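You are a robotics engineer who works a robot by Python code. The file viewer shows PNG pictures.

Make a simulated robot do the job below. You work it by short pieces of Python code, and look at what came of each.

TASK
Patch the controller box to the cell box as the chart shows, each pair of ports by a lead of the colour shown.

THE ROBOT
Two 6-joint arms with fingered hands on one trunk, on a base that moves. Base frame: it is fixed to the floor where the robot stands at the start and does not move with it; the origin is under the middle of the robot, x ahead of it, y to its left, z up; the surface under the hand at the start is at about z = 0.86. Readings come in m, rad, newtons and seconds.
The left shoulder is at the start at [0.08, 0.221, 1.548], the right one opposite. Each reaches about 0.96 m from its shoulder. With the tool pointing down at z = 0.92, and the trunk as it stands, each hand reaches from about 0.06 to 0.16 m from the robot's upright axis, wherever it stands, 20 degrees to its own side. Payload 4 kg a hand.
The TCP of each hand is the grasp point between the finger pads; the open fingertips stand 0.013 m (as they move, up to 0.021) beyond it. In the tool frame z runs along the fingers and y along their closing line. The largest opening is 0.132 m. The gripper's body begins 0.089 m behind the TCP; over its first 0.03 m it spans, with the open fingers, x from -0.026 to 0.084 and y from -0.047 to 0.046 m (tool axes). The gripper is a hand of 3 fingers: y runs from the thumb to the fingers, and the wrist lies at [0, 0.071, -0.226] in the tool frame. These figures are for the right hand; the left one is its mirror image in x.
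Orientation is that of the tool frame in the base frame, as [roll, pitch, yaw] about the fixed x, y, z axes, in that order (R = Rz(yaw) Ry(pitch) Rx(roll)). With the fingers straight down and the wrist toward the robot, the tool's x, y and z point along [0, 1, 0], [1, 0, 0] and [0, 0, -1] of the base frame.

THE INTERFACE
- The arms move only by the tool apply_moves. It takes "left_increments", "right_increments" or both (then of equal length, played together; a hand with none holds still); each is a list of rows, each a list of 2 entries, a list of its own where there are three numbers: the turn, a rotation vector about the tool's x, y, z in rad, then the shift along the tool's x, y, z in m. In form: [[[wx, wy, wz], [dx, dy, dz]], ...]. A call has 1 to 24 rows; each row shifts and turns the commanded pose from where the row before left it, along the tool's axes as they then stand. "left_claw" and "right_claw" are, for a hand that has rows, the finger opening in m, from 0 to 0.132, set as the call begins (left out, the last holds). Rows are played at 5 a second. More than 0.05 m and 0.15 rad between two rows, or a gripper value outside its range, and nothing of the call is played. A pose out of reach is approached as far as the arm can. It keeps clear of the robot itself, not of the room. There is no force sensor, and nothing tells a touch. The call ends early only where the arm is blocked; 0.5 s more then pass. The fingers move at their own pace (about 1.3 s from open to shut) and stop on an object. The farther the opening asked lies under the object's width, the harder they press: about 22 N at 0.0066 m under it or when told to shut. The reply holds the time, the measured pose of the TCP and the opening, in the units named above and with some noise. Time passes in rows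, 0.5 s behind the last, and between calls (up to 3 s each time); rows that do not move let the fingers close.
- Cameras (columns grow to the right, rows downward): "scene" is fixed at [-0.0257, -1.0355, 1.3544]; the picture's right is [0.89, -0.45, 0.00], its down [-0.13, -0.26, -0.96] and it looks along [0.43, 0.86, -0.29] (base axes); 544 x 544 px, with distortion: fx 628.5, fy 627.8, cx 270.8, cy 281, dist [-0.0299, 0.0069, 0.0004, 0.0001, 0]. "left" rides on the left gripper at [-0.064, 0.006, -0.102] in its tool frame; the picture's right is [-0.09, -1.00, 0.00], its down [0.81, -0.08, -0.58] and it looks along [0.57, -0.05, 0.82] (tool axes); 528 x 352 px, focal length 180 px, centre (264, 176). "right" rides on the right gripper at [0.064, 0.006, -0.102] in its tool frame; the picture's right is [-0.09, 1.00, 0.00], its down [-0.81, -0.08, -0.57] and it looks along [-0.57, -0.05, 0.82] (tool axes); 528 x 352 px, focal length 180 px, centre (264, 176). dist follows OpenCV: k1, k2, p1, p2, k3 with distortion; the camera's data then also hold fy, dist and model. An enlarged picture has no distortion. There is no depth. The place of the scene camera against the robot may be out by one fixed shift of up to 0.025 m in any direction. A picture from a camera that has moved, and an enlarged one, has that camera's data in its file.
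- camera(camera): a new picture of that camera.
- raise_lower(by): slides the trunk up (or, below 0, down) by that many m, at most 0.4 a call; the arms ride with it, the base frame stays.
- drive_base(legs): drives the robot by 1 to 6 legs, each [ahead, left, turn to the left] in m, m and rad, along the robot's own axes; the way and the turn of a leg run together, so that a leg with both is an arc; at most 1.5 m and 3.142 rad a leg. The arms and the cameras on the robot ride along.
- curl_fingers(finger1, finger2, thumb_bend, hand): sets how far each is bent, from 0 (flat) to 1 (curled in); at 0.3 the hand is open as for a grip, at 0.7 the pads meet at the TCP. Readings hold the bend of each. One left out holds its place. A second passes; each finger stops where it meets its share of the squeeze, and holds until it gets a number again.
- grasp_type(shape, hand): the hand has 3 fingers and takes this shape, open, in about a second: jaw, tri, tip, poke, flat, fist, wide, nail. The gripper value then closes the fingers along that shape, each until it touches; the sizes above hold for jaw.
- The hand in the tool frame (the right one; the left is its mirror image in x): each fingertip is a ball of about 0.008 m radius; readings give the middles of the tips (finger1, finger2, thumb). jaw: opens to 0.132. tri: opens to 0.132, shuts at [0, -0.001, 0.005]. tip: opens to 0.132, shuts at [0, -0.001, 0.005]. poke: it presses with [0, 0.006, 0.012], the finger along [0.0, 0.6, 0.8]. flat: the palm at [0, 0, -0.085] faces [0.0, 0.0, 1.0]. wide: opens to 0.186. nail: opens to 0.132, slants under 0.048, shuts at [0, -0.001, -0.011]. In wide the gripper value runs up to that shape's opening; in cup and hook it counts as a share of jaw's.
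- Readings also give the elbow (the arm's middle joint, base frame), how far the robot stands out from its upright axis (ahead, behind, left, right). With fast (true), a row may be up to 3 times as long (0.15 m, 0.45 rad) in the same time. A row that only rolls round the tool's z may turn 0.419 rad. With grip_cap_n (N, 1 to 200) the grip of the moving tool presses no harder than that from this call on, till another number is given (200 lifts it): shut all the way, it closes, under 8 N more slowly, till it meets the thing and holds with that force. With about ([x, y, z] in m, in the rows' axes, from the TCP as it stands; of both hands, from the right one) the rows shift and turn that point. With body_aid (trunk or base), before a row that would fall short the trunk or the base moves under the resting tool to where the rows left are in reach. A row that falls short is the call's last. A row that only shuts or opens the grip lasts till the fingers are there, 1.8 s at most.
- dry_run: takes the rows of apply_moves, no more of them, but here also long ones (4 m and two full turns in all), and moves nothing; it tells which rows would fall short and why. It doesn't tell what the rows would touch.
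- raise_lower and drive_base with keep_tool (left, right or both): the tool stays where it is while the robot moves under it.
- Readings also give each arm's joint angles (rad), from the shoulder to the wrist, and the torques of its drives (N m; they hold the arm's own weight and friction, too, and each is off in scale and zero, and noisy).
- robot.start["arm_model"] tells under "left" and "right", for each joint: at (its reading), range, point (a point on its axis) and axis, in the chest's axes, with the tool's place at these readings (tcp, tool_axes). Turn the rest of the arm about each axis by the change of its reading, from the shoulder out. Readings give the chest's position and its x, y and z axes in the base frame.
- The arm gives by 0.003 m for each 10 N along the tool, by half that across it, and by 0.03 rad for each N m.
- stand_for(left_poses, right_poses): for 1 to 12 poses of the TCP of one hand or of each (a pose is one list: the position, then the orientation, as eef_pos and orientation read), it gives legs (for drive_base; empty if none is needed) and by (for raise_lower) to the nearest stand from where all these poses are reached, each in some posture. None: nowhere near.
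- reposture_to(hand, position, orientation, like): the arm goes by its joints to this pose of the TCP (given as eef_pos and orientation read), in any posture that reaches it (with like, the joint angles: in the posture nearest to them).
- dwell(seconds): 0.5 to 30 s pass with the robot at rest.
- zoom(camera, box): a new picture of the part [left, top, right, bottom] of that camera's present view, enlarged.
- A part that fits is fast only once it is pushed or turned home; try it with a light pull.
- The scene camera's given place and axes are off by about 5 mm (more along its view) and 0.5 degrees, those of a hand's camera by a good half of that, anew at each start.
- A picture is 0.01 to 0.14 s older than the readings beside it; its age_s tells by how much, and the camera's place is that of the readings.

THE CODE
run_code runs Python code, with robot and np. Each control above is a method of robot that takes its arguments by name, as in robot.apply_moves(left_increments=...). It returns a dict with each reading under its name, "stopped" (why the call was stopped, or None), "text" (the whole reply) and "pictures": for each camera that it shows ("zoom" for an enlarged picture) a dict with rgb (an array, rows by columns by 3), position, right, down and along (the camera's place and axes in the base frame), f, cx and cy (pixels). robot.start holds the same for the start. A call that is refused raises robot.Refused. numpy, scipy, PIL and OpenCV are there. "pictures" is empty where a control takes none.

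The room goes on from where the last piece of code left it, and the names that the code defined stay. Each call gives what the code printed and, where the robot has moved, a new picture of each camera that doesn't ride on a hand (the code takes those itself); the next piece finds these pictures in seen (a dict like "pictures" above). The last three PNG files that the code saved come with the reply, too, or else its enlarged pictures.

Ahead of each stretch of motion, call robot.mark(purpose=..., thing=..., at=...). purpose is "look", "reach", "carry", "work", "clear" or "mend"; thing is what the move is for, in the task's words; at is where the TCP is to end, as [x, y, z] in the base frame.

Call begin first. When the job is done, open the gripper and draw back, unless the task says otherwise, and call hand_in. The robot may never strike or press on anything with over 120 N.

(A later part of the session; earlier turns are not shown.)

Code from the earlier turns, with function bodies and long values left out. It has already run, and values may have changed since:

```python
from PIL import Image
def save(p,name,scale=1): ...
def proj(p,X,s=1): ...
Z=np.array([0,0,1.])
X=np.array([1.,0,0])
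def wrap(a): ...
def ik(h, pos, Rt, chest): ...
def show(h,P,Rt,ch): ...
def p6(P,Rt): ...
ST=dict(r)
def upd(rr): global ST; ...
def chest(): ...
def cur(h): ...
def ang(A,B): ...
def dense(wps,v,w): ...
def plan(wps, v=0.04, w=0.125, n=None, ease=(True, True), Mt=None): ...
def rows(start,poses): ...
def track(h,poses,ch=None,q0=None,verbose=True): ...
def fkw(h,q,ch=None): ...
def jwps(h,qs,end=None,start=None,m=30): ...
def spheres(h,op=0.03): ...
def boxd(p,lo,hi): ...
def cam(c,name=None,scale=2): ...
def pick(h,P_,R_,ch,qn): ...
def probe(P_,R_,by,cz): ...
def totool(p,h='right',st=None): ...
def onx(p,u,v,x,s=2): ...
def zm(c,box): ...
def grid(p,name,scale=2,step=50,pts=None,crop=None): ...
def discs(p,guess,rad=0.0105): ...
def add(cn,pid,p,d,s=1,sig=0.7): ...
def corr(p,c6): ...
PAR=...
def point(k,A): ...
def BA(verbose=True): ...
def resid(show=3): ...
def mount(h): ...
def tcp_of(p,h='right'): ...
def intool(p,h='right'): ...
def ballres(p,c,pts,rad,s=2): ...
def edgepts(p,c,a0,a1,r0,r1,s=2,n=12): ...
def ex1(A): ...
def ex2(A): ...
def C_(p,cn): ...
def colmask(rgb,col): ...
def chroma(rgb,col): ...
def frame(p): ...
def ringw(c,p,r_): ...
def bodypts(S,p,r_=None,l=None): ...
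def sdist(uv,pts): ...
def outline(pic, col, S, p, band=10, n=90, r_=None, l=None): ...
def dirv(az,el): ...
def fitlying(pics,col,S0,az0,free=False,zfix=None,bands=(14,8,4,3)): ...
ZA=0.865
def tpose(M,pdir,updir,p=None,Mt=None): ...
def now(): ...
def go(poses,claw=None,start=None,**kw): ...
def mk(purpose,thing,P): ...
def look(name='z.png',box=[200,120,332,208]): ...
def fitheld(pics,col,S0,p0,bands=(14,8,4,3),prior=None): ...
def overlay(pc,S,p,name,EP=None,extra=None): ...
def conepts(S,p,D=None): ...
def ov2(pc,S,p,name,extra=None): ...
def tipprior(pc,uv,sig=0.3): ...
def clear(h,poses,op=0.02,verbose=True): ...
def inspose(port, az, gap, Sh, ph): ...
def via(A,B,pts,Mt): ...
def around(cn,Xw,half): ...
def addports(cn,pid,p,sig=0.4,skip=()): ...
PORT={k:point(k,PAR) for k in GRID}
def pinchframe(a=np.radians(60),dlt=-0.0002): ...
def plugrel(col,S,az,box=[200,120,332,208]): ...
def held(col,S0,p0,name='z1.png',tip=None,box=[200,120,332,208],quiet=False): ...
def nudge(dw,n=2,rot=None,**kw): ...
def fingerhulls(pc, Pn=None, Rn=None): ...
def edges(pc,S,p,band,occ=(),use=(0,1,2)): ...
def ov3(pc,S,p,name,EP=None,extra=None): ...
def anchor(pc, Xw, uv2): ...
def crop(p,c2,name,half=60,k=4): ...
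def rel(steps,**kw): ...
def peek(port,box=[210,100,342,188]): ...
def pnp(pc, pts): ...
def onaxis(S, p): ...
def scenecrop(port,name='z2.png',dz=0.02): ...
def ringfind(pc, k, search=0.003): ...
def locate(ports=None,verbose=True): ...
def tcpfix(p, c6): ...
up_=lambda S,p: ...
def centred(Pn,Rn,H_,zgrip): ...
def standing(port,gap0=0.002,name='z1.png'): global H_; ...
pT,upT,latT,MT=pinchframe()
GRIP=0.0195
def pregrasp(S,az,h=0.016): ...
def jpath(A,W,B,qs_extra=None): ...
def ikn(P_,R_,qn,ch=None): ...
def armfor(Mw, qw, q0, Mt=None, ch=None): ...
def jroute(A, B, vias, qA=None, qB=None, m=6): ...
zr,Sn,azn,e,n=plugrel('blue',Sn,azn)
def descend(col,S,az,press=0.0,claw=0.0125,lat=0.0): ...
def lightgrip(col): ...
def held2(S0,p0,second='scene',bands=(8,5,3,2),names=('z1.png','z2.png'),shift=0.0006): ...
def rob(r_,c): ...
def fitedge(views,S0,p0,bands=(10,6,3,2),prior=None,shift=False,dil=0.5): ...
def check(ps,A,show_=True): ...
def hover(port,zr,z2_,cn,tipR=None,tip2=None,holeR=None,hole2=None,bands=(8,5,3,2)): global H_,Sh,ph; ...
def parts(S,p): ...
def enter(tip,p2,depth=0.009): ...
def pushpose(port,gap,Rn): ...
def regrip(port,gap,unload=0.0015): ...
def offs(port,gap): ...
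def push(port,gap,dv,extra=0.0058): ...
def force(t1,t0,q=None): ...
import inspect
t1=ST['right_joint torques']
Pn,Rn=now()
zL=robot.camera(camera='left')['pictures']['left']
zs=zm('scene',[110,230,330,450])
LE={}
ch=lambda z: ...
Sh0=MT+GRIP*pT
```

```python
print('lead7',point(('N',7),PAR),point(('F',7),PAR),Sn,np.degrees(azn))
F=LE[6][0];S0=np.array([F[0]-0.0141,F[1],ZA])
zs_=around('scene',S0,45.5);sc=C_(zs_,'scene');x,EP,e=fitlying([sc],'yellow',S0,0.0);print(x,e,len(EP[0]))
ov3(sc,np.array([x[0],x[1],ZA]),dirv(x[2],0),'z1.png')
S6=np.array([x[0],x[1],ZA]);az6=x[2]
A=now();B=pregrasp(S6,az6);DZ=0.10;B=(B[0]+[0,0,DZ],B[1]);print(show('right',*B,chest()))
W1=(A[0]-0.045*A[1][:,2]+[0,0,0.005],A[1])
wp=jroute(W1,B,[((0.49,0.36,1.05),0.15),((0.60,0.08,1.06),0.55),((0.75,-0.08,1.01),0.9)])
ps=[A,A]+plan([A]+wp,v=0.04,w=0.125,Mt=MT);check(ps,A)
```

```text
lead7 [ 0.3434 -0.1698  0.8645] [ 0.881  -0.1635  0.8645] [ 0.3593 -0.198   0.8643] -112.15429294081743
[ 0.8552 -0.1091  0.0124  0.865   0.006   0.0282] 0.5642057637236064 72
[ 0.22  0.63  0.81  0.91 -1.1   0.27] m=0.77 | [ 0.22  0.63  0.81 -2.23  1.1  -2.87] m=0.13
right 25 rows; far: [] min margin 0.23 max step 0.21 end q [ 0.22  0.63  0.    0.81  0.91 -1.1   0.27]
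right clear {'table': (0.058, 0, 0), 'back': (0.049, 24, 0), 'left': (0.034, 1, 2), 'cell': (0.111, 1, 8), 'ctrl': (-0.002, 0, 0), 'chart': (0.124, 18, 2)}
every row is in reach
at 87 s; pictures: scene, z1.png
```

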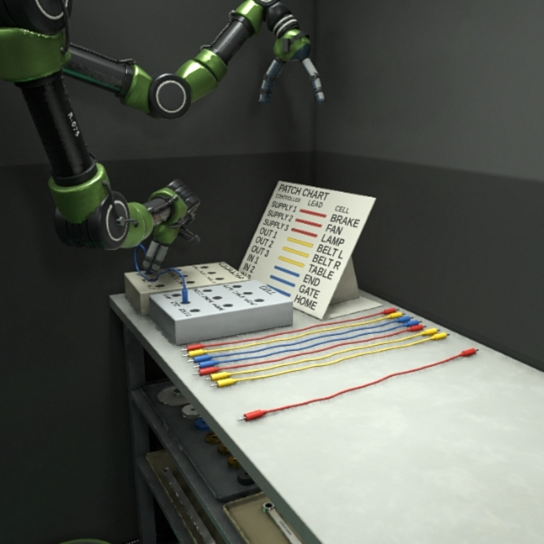

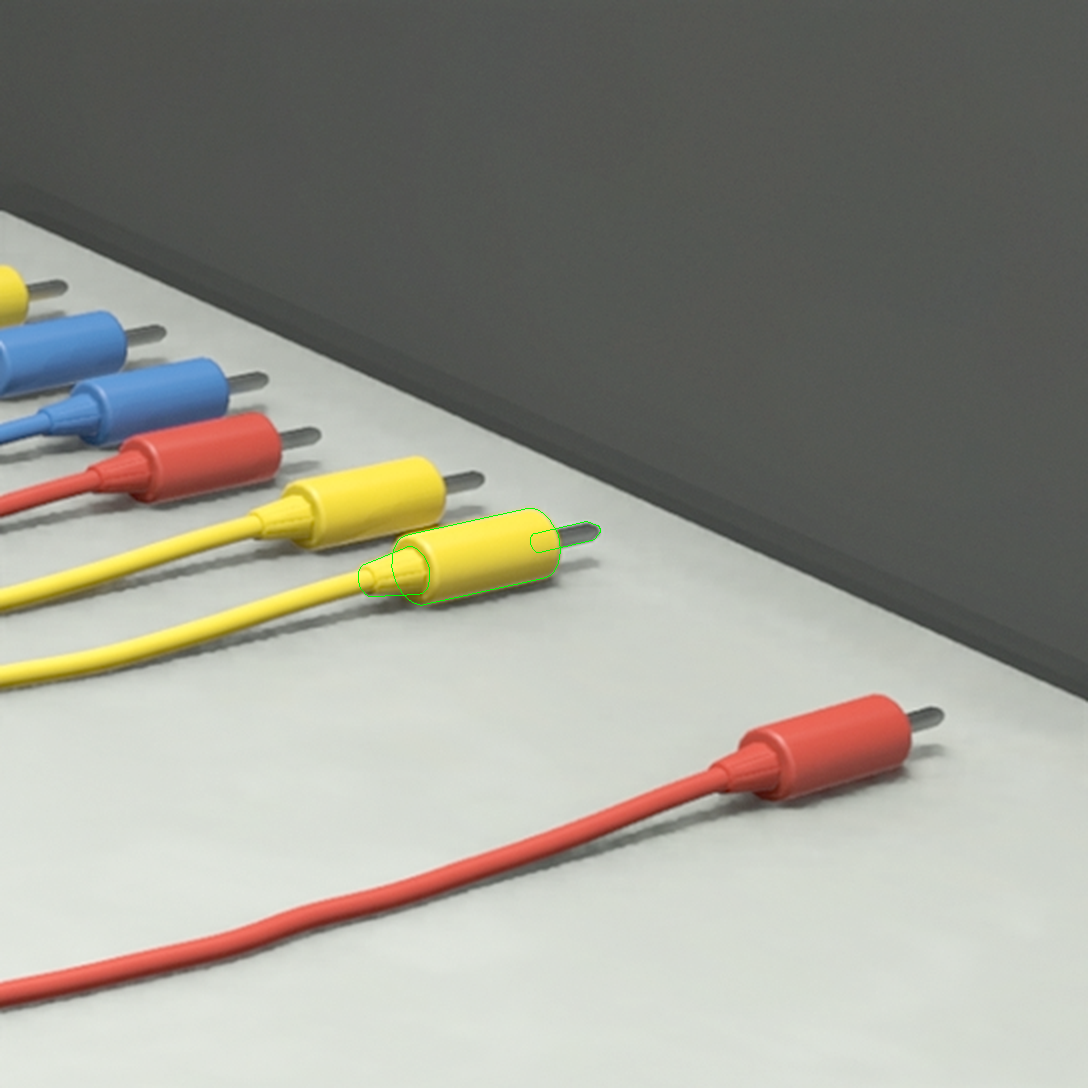

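```python
for i in [0,1,2,4,6]:
    N=LE[i][1].copy();N[2]=ZA;S=N+[0.0141,0,0]
    for z in(1.489,1.51):
        print('near',i,z,show('right',*tpose(S+[GRIP,0,0],dirv(np.radians(160),0),Z),ch(z)).split('|')[0])
for k in PORT:
    print(k,[ (la,show('right',*inspose(k,la,-0.014,Sh0,pT),ch(1.495)).split('|')[0]) for la in(-135,-160)])
for M_,a in[((0.765,-0.135),-50),((0.765,-0.135),-20),((0.72,-0.1),-35),((0.78,-0.06),-20)]:
    print(M_,a,show('right',*tpose([*M_,ZA],dirv(np.radians(a),0),Z),ch(1.489)))
zr=zm('right',[150,100,390,260]);tc=C_(intool(zr),'right');save(zr,'z1.png',2)
print(ST['right_fingertips'],proj(tc,np.array(ST['right_fingertips']),2))
```

```text
near 0 1.489 [-0.23  0.43  0.78 -0.25 -2.11 -1.79] m=-0.10 
near 0 1.51 [-0.23  0.49  0.61 -0.24 -2.   -1.76] m=0.01 
near 1 1.489 [-0.18  0.38  0.87 -0.3  -2.12 -1.85] m=-0.11 
near 1 1.51 [-0.18  0.43  0.72 -0.29 -2.03 -1.82] m=-0.02 
near 2 1.489 [-0.12  0.36  0.89 -0.35 -2.11 -1.92] m=-0.10 
near 2 1.51 [-0.12  0.41  0.75 -0.34 -2.02 -1.88] m=-0.02 
near 4 1.489 [ 0.01  0.31  0.97 -0.46 -2.09 -2.06] m=-0.08 
near 4 1.51 [ 0.01  0.35  0.85 -0.44 -2.01 -2.02] m=-0.01 
near 6 1.489 [ 0.13  0.36  0.89 -0.54 -2.01 -2.16] m=-0.00 
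near 6 1.51 [ 0.13  0.41  0.75 -0.52 -1.93 -2.11] m=0.08 
FAN [(-135, '[-0.96 -0.23  1.9  -0.89 -1.13 -1.44] m=0.67 '), (-160, '[-1.1  -0.09  1.76 -1.02 -1.6  -1.12] m=0.41 ')]
END [(-135, '[-0.83 -0.35  2.   -0.84 -1.01 -1.52] m=0.57 '), (-160, '[-1.01 -0.22  1.89 -1.01 -1.52 -1.16] m=0.49 ')]
BELT R [(-135, '[-0.64 -0.47  2.07 -0.75 -0.85 -1.66] m=0.49 '), (-160, '[-0.88 -0.36  2.   -0.99 -1.4  -1.2 ] m=0.57 ')]
BELT L [(-135, '[-0.79 -0.1   1.78 -0.8  -1.   -1.59] m=0.79 '), (-160, '[-0.93  0.02  1.65 -1.   -1.45 -1.2 ] m=0.55 ')]
BRAKE [(-135, '[-0.65 -0.21  1.88 -0.72 -0.9  -1.7 ] m=0.69 '), (-160, '[-0.83 -0.11  1.78 -0.98 -1.37 -1.27] m=0.64 ')]
HOME [(-135, '[-0.47 -0.29  1.95 -0.59 -0.78 -1.88] m=0.61 '), (-160, '[-0.69 -0.22  1.89 -0.94 -1.26 -1.34] m=0.68 ')]
GATE [(-135, '[-0.66  0.05  1.62 -0.73 -0.9  -1.69] m=0.95 '), (-160, '[-0.79  0.15  1.5  -0.98 -1.33 -1.25] m=0.68 ')]
TABLE [(-135, '[-0.53 -0.04  1.72 -0.62 -0.83 -1.83] m=0.84 '), (-160, '[-0.69  0.04  1.63 -0.94 -1.25 -1.34] m=0.75 ')]
LAMP [(-135, '[-0.37 -0.11  1.79 -0.48 -0.75 -2.02] m=0.77 '), (-160, '[-0.56 -0.06  1.73 -0.9  -1.16 -1.43] m=0.83 ')]
IN 1 [(-135, '[-1.22  0.27  1.33 -0.98 -1.29 -1.23] m=0.65 '), (-160, '[-1.28  0.47  1.03 -1.01 -1.66 -0.87] m=0.35 ')]
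IN 2 [(-135, '[-1.18  0.11  1.54 -0.96 -1.29 -1.29] m=0.69 '), (-160, '[-1.25  0.28  1.32 -1.02 -1.69 -0.97] m=0.32 ')]
IN 3 [(-135, '[-1.12 -0.04  1.72 -0.94 -1.26 -1.35] m=0.74 '), (-160, '[-1.22  0.12  1.53 -1.02 -1.68 -1.03] m=0.32 ')]
OUT 1 [(-135, '[-1.08  0.35  1.22 -0.96 -1.16 -1.28] m=0.79 '), (-160, '[-1.15  0.55  0.9  -1.02 -1.52 -0.9 ] m=0.48 ')]
OUT 2 [(-135, '[-1.02  0.19  1.44 -0.92 -1.15 -1.37] m=0.84 '), (-160, '[-1.11  0.35  1.21 -1.02 -1.55 -1.02] m=0.46 ')]
OUT 3 [(-135, '[-0.95  0.05  1.62 -0.89 -1.12 -1.45] m=0.89 '), (-160, '[-1.06  0.19  1.44 -1.01 -1.54 -1.1 ] m=0.47 ')]
SUPPLY 1 [(-135, '[-0.95  0.47  1.04 -0.96 -1.02 -1.3 ] m=0.91 '), (-160, '[-1.04  0.69  0.65 -1.04 -1.37 -0.86] m=0.61 ')]
SUPPLY 2 [(-135, '[-0.89  0.31  1.28 -0.89 -1.02 -1.42] m=0.98 '), (-160, '[-0.98  0.46  1.04 -1.02 -1.41 -1.03] m=0.60 ')]
SUPPLY 3 [(-135, '[-0.81  0.17  1.47 -0.83 -0.99 -1.53] m=1.02 '), (-160, '[-0.92  0.3   1.29 -1.01 -1.4  -1.14] m=0.60 ')]
(0.765, -0.135) -50 [-0.02  0.54  0.6  -0.17 -0.22  1.84] m=0.57 | [-0.02  0.54  0.6   2.98  0.22 -1.31] m=-0.11
(0.765, -0.135) -20 [ 0.17  0.44  0.77  0.96 -0.65  0.35] m=0.74 | [ 0.17  0.44  0.77 -2.18  0.65 -2.8 ] m=0.21
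(0.72, -0.1) -35 [ 0.    0.27  1.03  0.47 -0.43  1.07] m=1.00 | [ 0.    0.27  1.03 -2.68  0.43 -2.07] m=0.19
(0.78, -0.06) -20 [ 0.02  0.47  0.71  0.93 -0.52  0.46] m=0.67 | [ 0.02  0.47  0.71 -2.22  0.52 -2.68] m=0.32
[[0.0124, 0.006, 0.0038], [-0.0117, 0.0094, 0.0027], [0.0, -0.0085, 0.0042]] [[506.7461 194.7742]
 [541.406  333.8096]
 [420.3399 275.4312]]
at 87 s; pictures: z1.png
```

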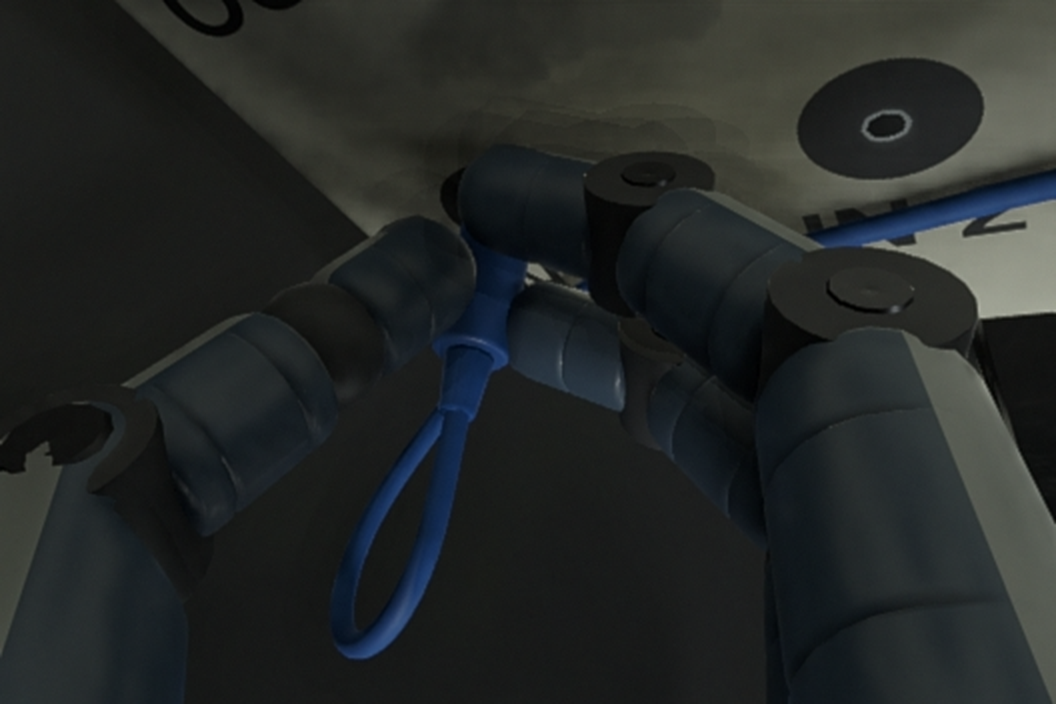

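```python
pT0,upT0,MT0=pT.copy(),upT.copy(),MT.copy();CM=MT0+0.003*upT0
def setel(e):
    global pT,upT,MT,Sh0
    a=np.radians(e-30);pT=pT0*np.cos(a)+upT0*np.sin(a);upT=upT0*np.cos(a)-pT0*np.sin(a);MT=CM-0.003*upT;Sh0=MT+GRIP*pT
setel(36);print(pT,upT,np.degrees(np.arccos(pT[2])))
def gpose(S,az,mis=0,grip=0.0205,lat=0.0,h=0.0):
    # lat>0: hand toward the thumb side; h: height over the grasp
    p=dirv(az,0);ph_=dirv(az+np.radians(mis),0);left=np.cross(Z,p)
    return tpose(S-grip*p+lat*left+[0,0,h],ph_,Z)
N=LE[6][1];S0=np.array([N[0]+0.0141,N[1],ZA])
zs_=around('scene',S0,45.5);sc=C_(zs_,'scene');x,EP,e=fitlying([sc],'yellow',S0,np.pi);print(x,e,len(EP[0]))
ov3(sc,np.array([x[0],x[1],ZA]),dirv(x[2],0),'z1.png')
Sg=np.array([x[0],x[1],ZA]);azg=x[2]
A=now();B=gpose(Sg,azg,-20,h=0.018);print(show('right',*B,chest()))
qB=ik('right',*B,chest())[0][0]
W1=(A[0]-0.045*A[1][:,2]+[0,0,0.005],A[1])
wp=jroute(W1,B,[((0.48,0.37,1.03),0.06),((0.54,0.15,1.07),0.3),((0.50,-0.05,1.03),0.65),((0.39,-0.11,0.935),0.95)],qB=qB)
ps=[A,A]+plan([A]+wp,v=0.04,w=0.14,Mt=MT);check(ps,A)
for p_,r_ in ps[::3]: print(np.round(p_,3),np.round(r_[:,2],2))
```

```text
[0.5339 0.2461 0.809 ] [ 0.7434  0.3193 -0.5877] 36.00440590725586
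[ 0.3453 -0.1107  3.1633  0.865   0.006   0.0282] 0.32303853959791695 57
[ 0.12  0.25  1.16 -0.59 -2.06 -2.2 ] m=-0.05 | [0.12 0.25 1.16 2.55 2.06 0.94] m=-0.05
right 44 rows; far: [] min margin -0.05 max step 0.17 end q [ 0.12  0.25  0.    1.16 -0.59 -2.06 -2.2 ]
right clear {'table': (0.016, 43, 2), 'back': (0.307, 43, 10), 'left': (0.034, 1, 2), 'cell': (0.11, 8, 1), 'ctrl': (-0.002, 0, 0), 'chart': (0.206, 14, 0)}
right hand would fall short: row 22, 23, 24 (row 22: joint 5 at its end (1 is at the shoulder); short by 0.026 m and 0.279 rad; the last pose is in reach with the trunk moved by 0.05 m; with body_aid the robot looks for a place from which the rows are in reach)
[0.399 0.455 0.94 ] [-0.28  0.4  -0.87]
[0.408 0.441 0.98 ] [-0.28  0.4  -0.87]
[0.484 0.372 1.032] [ 0.05  0.37 -0.93]
[0.513 0.302 1.055] [ 0.36  0.25 -0.9 ]
[0.532 0.234 1.071] [ 0.6   0.11 -0.79]
[0.54  0.171 1.079] [ 0.77  0.01 -0.64]
[0.537 0.114 1.076] [ 0.86 -0.02 -0.5 ]
[0.527 0.055 1.066] [ 0.9   0.01 -0.44]
[0.512 0.    1.05 ] [ 0.88  0.07 -0.47]
[ 0.494 -0.042  1.032] [ 0.79  0.16 -0.59]
[ 0.467 -0.072  1.013] [ 0.6   0.23 -0.76]
[ 0.431 -0.096  0.989] [ 0.31  0.27 -0.91]
[ 0.398 -0.109  0.96 ] [-0.06  0.27 -0.96]
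[ 0.376 -0.112  0.926] [-0.44  0.26 -0.86]
[ 0.365 -0.113  0.895] [-0.74  0.25 -0.63]
at 87 s; pictures: scene, z1.png
```

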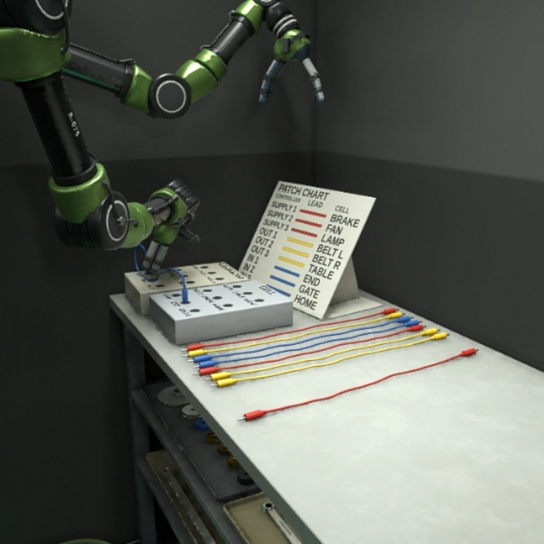

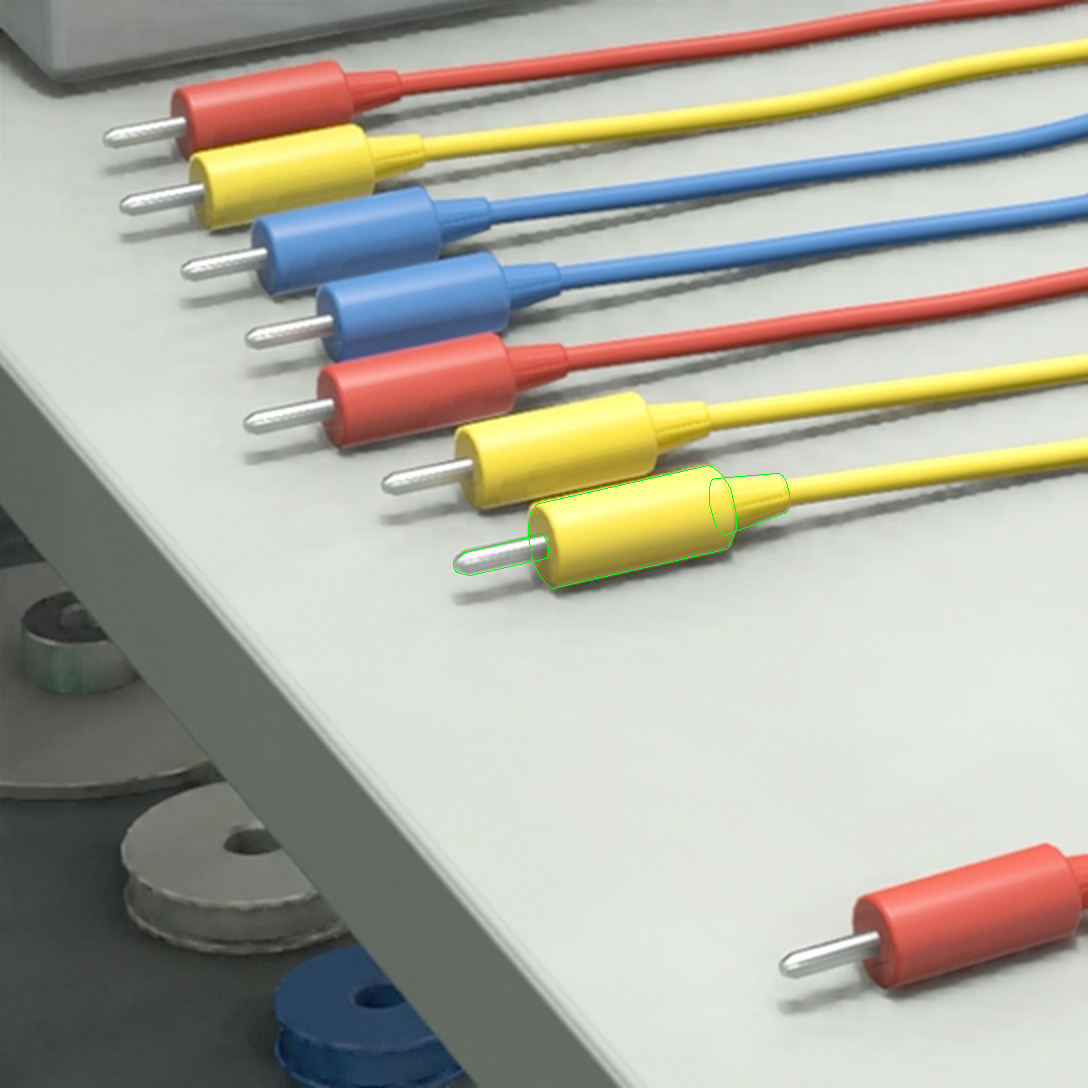

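```python
A=now();W1=(A[0]-0.04*A[1][:,2],A[1])
mk('clear','blue plug in IN 1',W1[0]+[0,0,0.05])
go([A,A,(A[0]-0.006*A[1][:,2],A[1]),(A[0]-0.022*A[1][:,2],A[1]),W1],claw=0.018,start=A)
r=upd(robot.raise_lower(by=0.05));print(r['time'],r['chest position'],r['right_gripper_width'],r['right_fingertips'])
scenecrop('IN 1')
A=now();B=gpose(Sg,azg,-20,h=0.018);print(show('right',*B,chest()))
qB=ik('right',*B,chest())[0][0]
wp=jroute(A,B,[((0.49,0.35,1.055),0.08),((0.54,0.15,1.07),0.3),((0.50,-0.05,1.03),0.65),((0.39,-0.11,0.935),0.95)],qB=qB)
ps=plan(wp,v=0.04,w=0.14,Mt=MT);check(ps,A)
```

```text
t 89.2 err [-1.4618 -0.555   2.0312] mm [-0.001  -0.0029  0.001 ] w 0.0189 cz 1.4896
90.6 [0.005, 0.1708, 1.5391] 0.0189 [[0.0131, 0.0154, 0.0051], [-0.012, 0.0167, 0.0052], [0.0002, -0.0177, 0.0049]]
[ 0.12  0.32  0.91 -0.54 -1.9  -2.09] m=0.11 | [0.12 0.32 0.91 2.6  1.9  1.05] m=0.11
right 40 rows; far: [] min margin 0.09 max step 0.19 end q [ 0.12  0.32  0.    0.91 -0.54 -1.9  -2.09]
right clear {'table': (0.016, 39, 2), 'back': (0.307, 39, 10), 'left': (0.059, 0, 2), 'cell': (0.126, 5, 1), 'ctrl': (0.089, 0, 0), 'chart': (0.204, 11, 0)}
every row is in reach
at 91 s; pictures: scene, z2.png
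```

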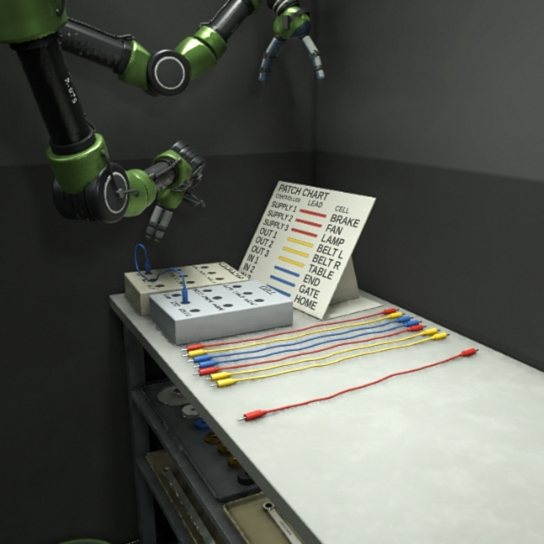

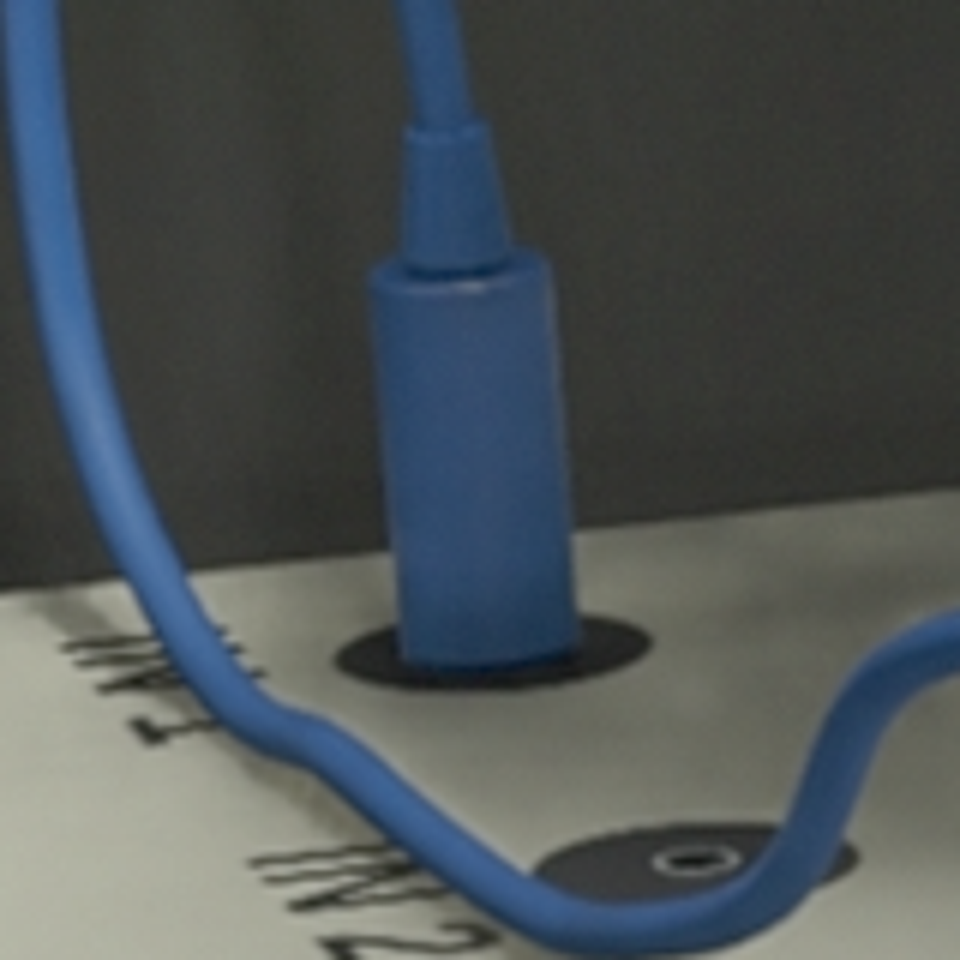

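```python
mk('reach','yellow lead, near plug',B[0])
go(ps,claw=0.0145,start=A)
zr,Sb,azb,e,n=plugrel('yellow',Sg,azg);print(Sb,np.degrees(azb),e,n,ST['right_fingertips'])
ov3(C_(zr,'right'),Sb,dirv(azb,0),'z1.png')
zs_=around('scene',Sg+[0.02,0,0.012],45.5);save(zs_,'z2.png',2)
```

```text
t 100.4 err [ 0.3571 -2.6147  1.235 ] mm [-0.0029 -0.0043  0.001 ] w 0.0137 cz 1.5389
[ 0.3455 -0.1086  0.8685] 180.43708189059615 0.15444776636596202 81 [[0.0121, 0.0151, 0.0055], [-0.0118, 0.0159, 0.0047], [-0.0005, -0.015, 0.0042]]
at 100 s; pictures: scene, z1.png, z2.png
```

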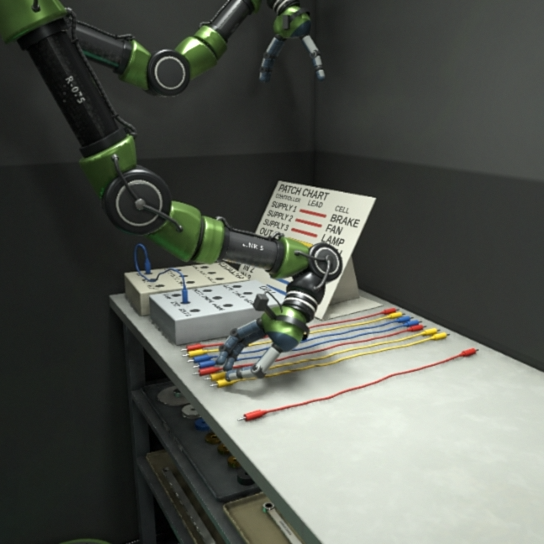

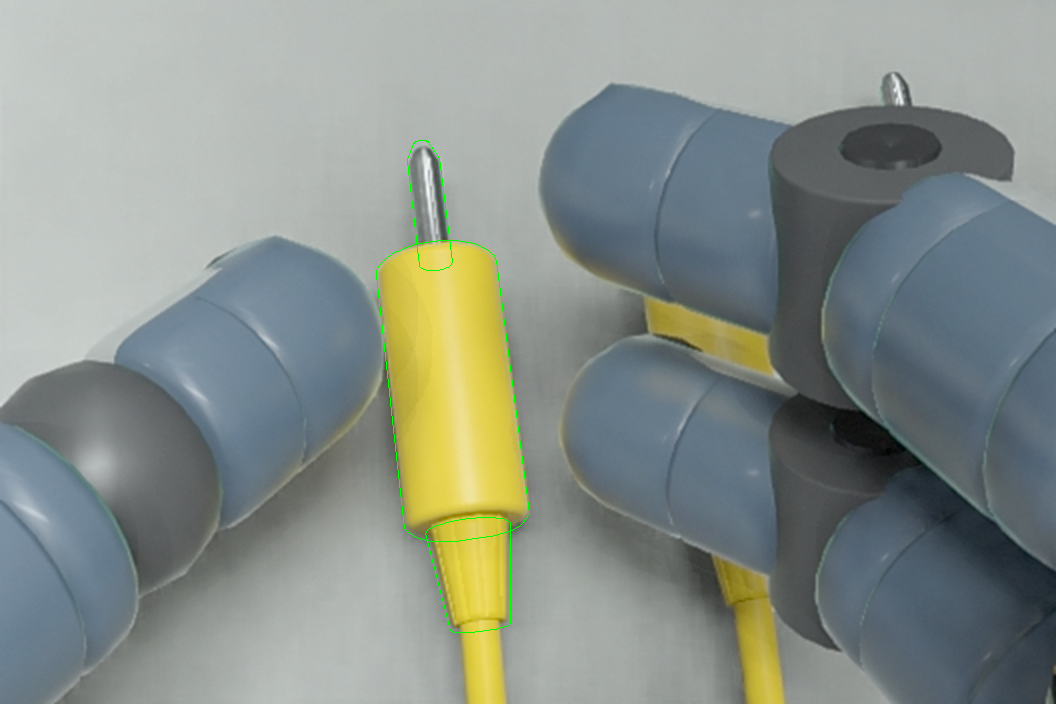

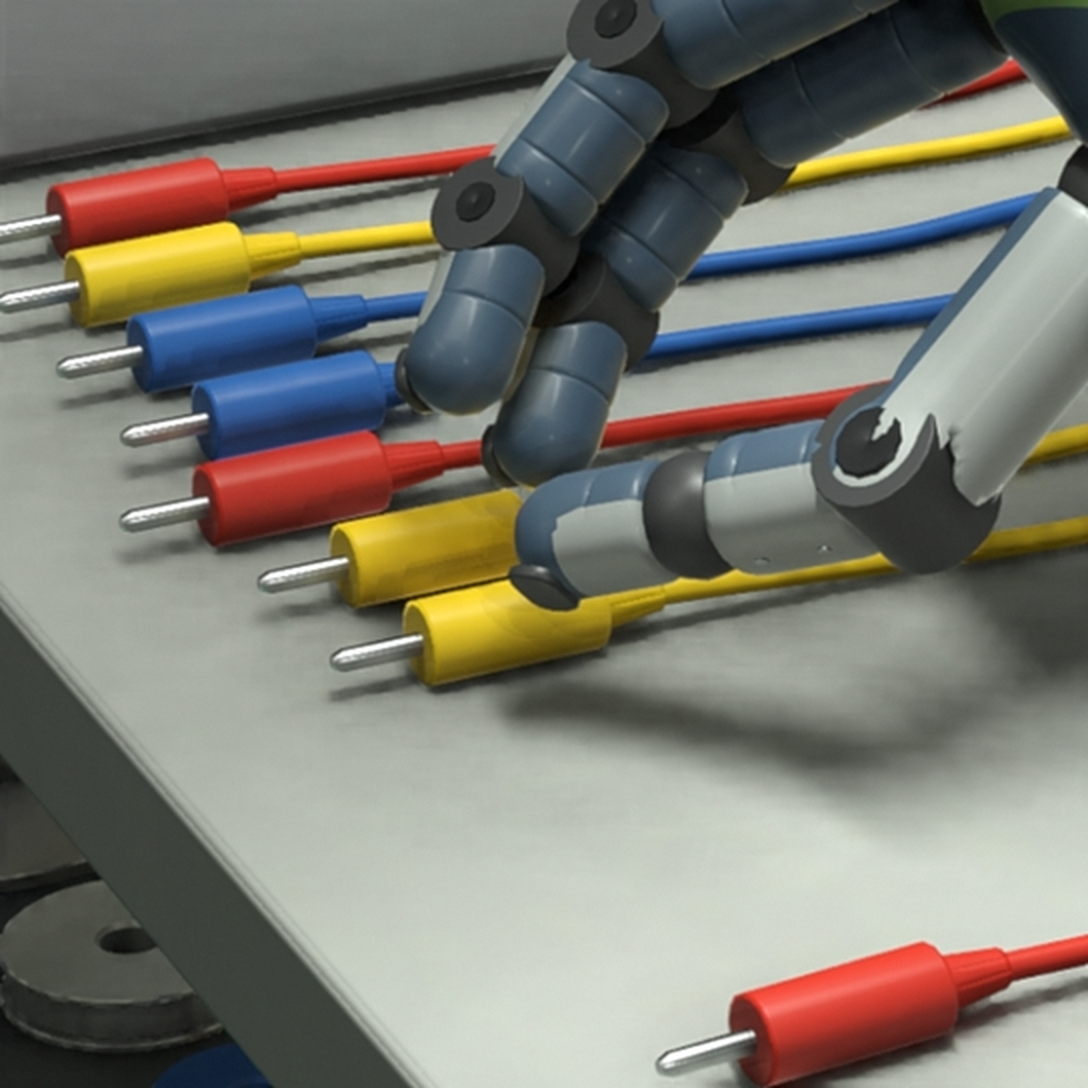

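```python
def lying(col,S,az,box=[200,120,332,208],z=ZA,name='z1.png'):
    zr=zm('right',box);rc=C_(zr,'right');S=np.array([S[0],S[1],z]);x,EP,e=fitlying([rc],col,S,az,zfix=True)
    S=np.array([x[0],x[1],z])
    if name: ov3(rc,S,dirv(x[2],0),name)
    return S,x[2],tcp_of(zr),e,len(EP[0])
def tipsrel(S,az,P,R_):
    p=dirv(az,0);left=np.cross(Z,p);out=[]
    for t in ST['right_fingertips']:
        d=P+R_@np.array(t)-S;out.append(np.array([-d@p,d@left,d[2]])*1e3)
    return np.round(out,1)   # rows B, A, T: behind the shoulder, toward the thumb side, up
def nbclear(P,R_,Sn,azn):
    # least gap of the finger and thumb links to a neighbouring plug
    tp=np.array(ST['right_fingertips']);p=dirv(azn,0);out=[]
    for t,chain,r_ in[(tp[1],[(0,0,0),(0,0.0141,-0.0125),(0,0.030,-0.043)],0.008),(tp[2],[(0,0,0),(0,-0.0158,-0.0145),(0,-0.036,-0.043)],0.0092)]:
        c=np.array(chain);pts=np.vstack([t+c[i]+np.outer(np.linspace(0,1,20),c[i+1]-c[i]) for i in(0,1)])@R_.T+P-Sn
        ax=-pts@p;rad=np.linalg.norm(pts+np.outer(ax,p),axis=1);g=[]
        for a0,a1,rr in[(-0.014,0,0.0017),(0,0.0282,0.006),(0.0282,0.038,0.0036),(0.038,0.15,0.002)]:
            da=np.maximum(np.maximum(a0-ax,ax-a1),0);g.append((np.hypot(np.maximum(rad-rr,0),da)-r_).min())
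        out.append(round(min(g)*1e3,1))
    return out
def gsolve(S,az,mis,gapA=None,grip=0.0205,up=0.0020):
    # hand pose: the two tips level, the plug between them (finger 2 gapA off it, else centred)
    P,R_=gpose(S,az,mis);t=tipsrel(S,az,P,R_)/1e3;p=dirv(az,0);left=np.cross(Z,p)
    dl=-(t[1,1]+t[2,1])/2 if gapA is None else -(0.0140+gapA)-t[1,1]
    return P+left*dl+p*((t[1,0]+t[2,0])/2-grip)+Z*(up-min(t[1,2],t[2,2]-0.0005)),R_
Sg,azg,A,e,n=lying('yellow',Sb,azb);print(Sg,np.degrees(azg),e,n);print(tipsrel(Sg,azg,*A))
for mis in(-10,-15,-20,-25):
    G=gsolve(Sg,azg,mis,0.0004);print(mis,tipsrel(Sg,azg,*G).tolist(),nbclear(*G,Sg+[0,0.0295,0],np.pi))
```

```text
[ 0.344  -0.1078  0.865 ] 180.22678587798558 0.7554189330506063 81
[[ 10.3  -7.   39.9]
 [ 26.2 -12.5  22.9]
 [ 17.5  19.2  21.8]]
-10 [[7.6, -6.4, 20.7], [22.4, -14.4, 3.7], [18.6, 18.3, 2.5]] [np.float64(-0.7), np.float64(32.6)]
-15 [[8.3, -7.8, 20.7], [23.8, -14.4, 3.7], [17.2, 17.8, 2.5]] [np.float64(-0.4), np.float64(32.1)]
-20 [[9.2, -9.2, 20.7], [25.2, -14.4, 3.7], [15.8, 17.1, 2.5]] [np.float64(-0.1), np.float64(31.4)]
-25 [[10.2, -10.6, 20.7], [26.6, -14.4, 3.7], [14.5, 16.2, 2.5]] [np.float64(0.5), np.float64(30.5)]
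at 100 s; pictures: z1.png
```

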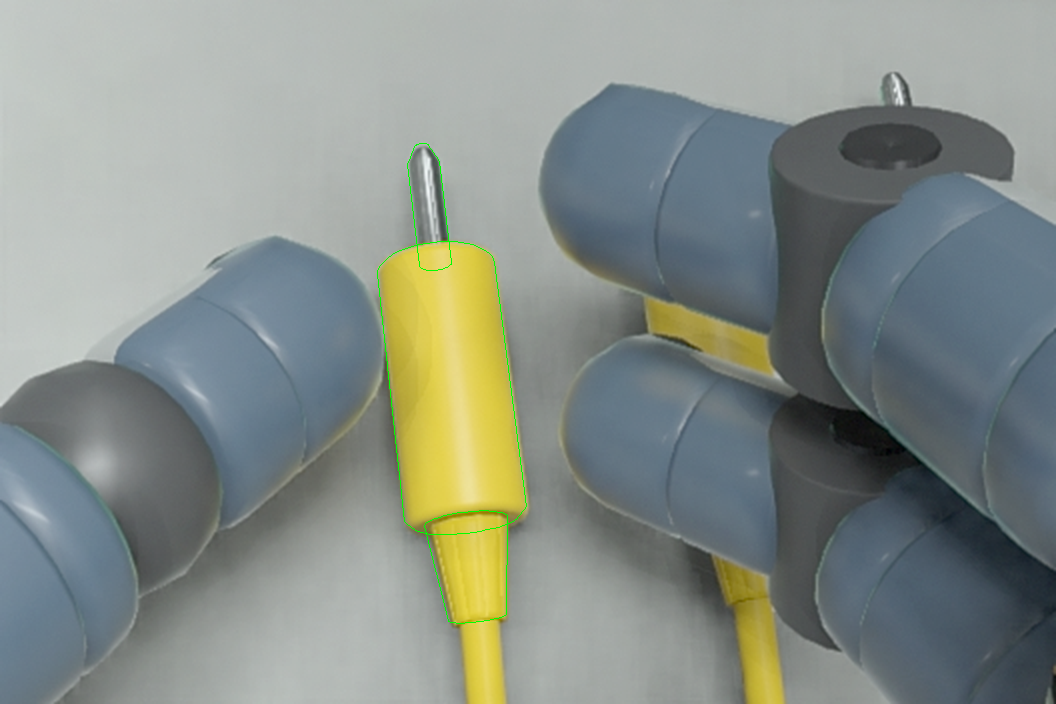

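```python
G=gsolve(Sg,azg,-13,0.0002,grip=0.0205,up=0.0018)
mk('reach','yellow lead, near plug',G[0]);t0=ST['right_joint torques']
mid=(G[0]+[0,0,0.009],G[1])
ps=[mid,(G[0]+[0,0,0.003],G[1]),G]
go(ps,start=A,grip_cap_n=6)
Sg2,azg2,A2,e,n=lying('yellow',Sg,azg);print(Sg2,np.degrees(azg2),e,n);print(tipsrel(Sg2,azg2,*A2),force(ST['right_joint torques'],t0))
zs_=around('scene',Sg+[0.02,0,0.012],45.5);save(zs_,'z2.png',2)
```

```text
t 101.6 err [-0.5221 -2.476   1.735 ] mm [-0.001   0.007   0.0028] w 0.0137 cz 1.539
[ 0.3452 -0.1089  0.865 ] 180.29737843965725 0.36956568526876765 78
[[  7.5  -6.5  21.8]
 [ 22.6 -13.7   4.7]
 [ 17.2  18.7   3.5]] [ 0.2339  0.1688 -3.466 ]
at 102 s; pictures: scene, z1.png, z2.png
```

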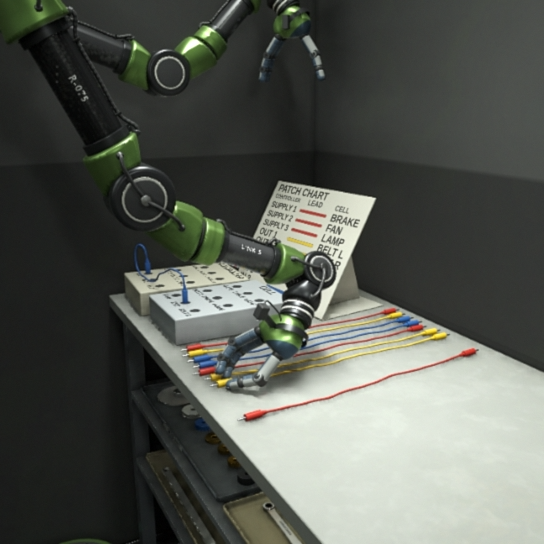

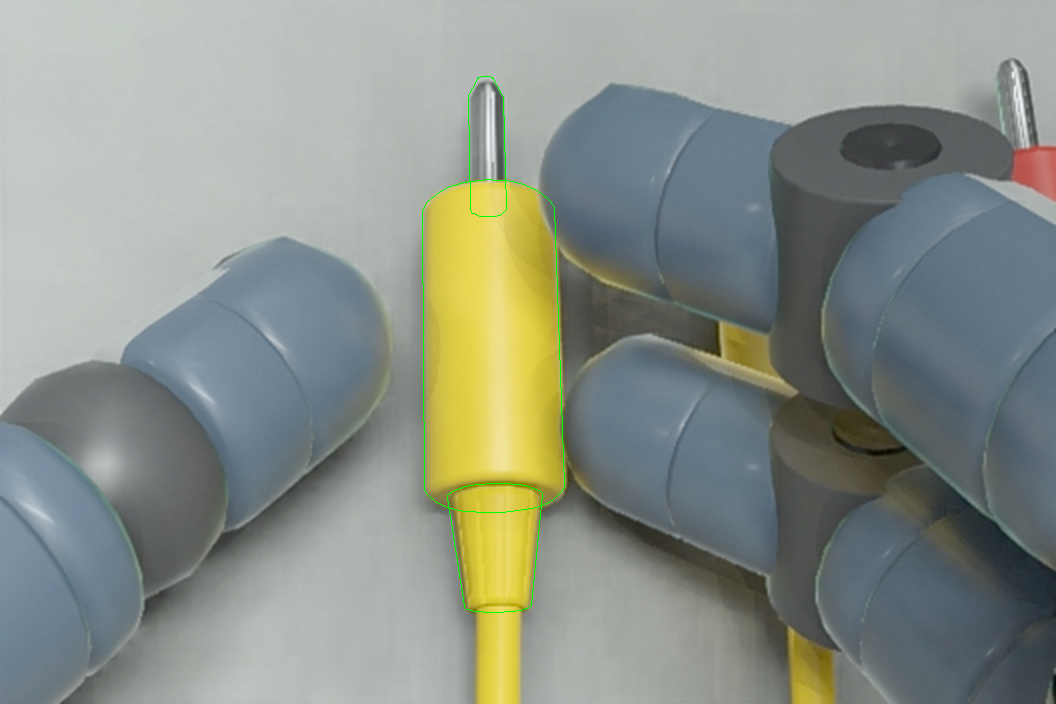

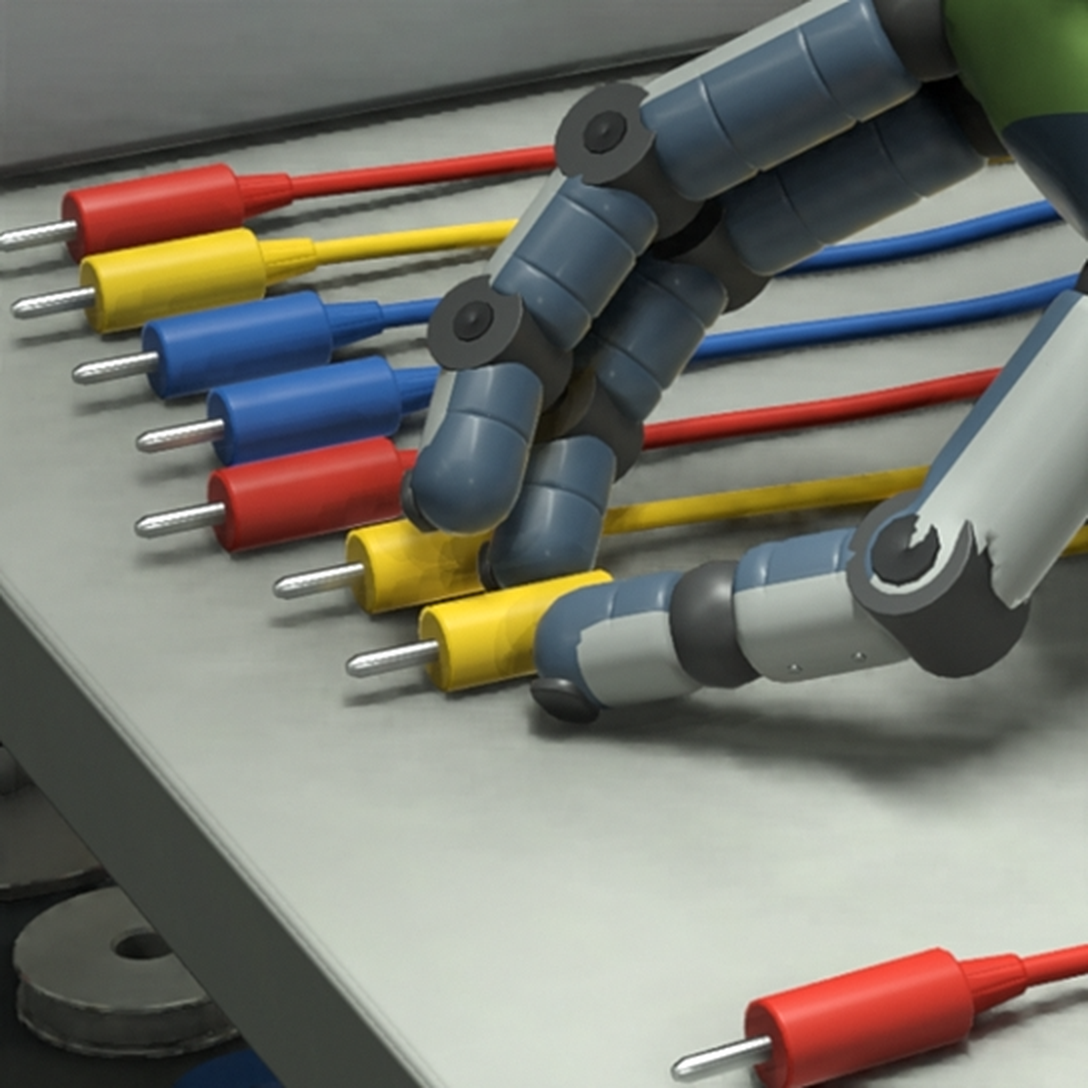

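```python
def lightgrip(col,S0=None,p0=None,th=0.735):
    r=upd(robot.curl_fingers(finger1=0.625,finger2=0.765,thumb_bend=th,hand='right'));print(r['time'],r['right_fingertips'],r['right_bend'],r['right_joint torques'])
    return held(col,Sh0 if S0 is None else S0,pT if p0 is None else p0)
Pn,Rn=A2
Sh,ph,zr=lightgrip('yellow',Rn.T@(Sg2-Pn),Rn.T@dirv(azg2,0))
Sg3,azg3,A3,e,n=lying('yellow',Sg2,azg2,name=None);print(Sg3,np.degrees(azg3),e,n);print(tipsrel(Sg3,azg3,*A3))
zs_=around('scene',Sg+[0.02,0,0.012],45.5);save(zs_,'z2.png',2)
```

```text
102.7 [[0.0115, 0.0209, 0.0052], [-0.0118, 0.0095, 0.0024], [-0.0006, -0.0117, 0.005]] [0.62, 0.7, 0.69] [1.35, 12.25, -1.23, 5.6, -0.26, -0.34, 0.03]
S [0.0032 0.0028 0.0204] p [0.5563 0.2396 0.7957] fit 0.25/59 d 2.0 grip at 17.8/21.1 dist T 11.9 A 12.3
[ 0.3464 -0.1078  0.865 ] 167.47562145056557 0.5621757137278678 58
[[  4.6 -12.8  23. ]
 [ 22.1 -11.8   3.6]
 [ 19.2  12.2   3.6]]
at 103 s; pictures: scene, z1.png, z2.png
```

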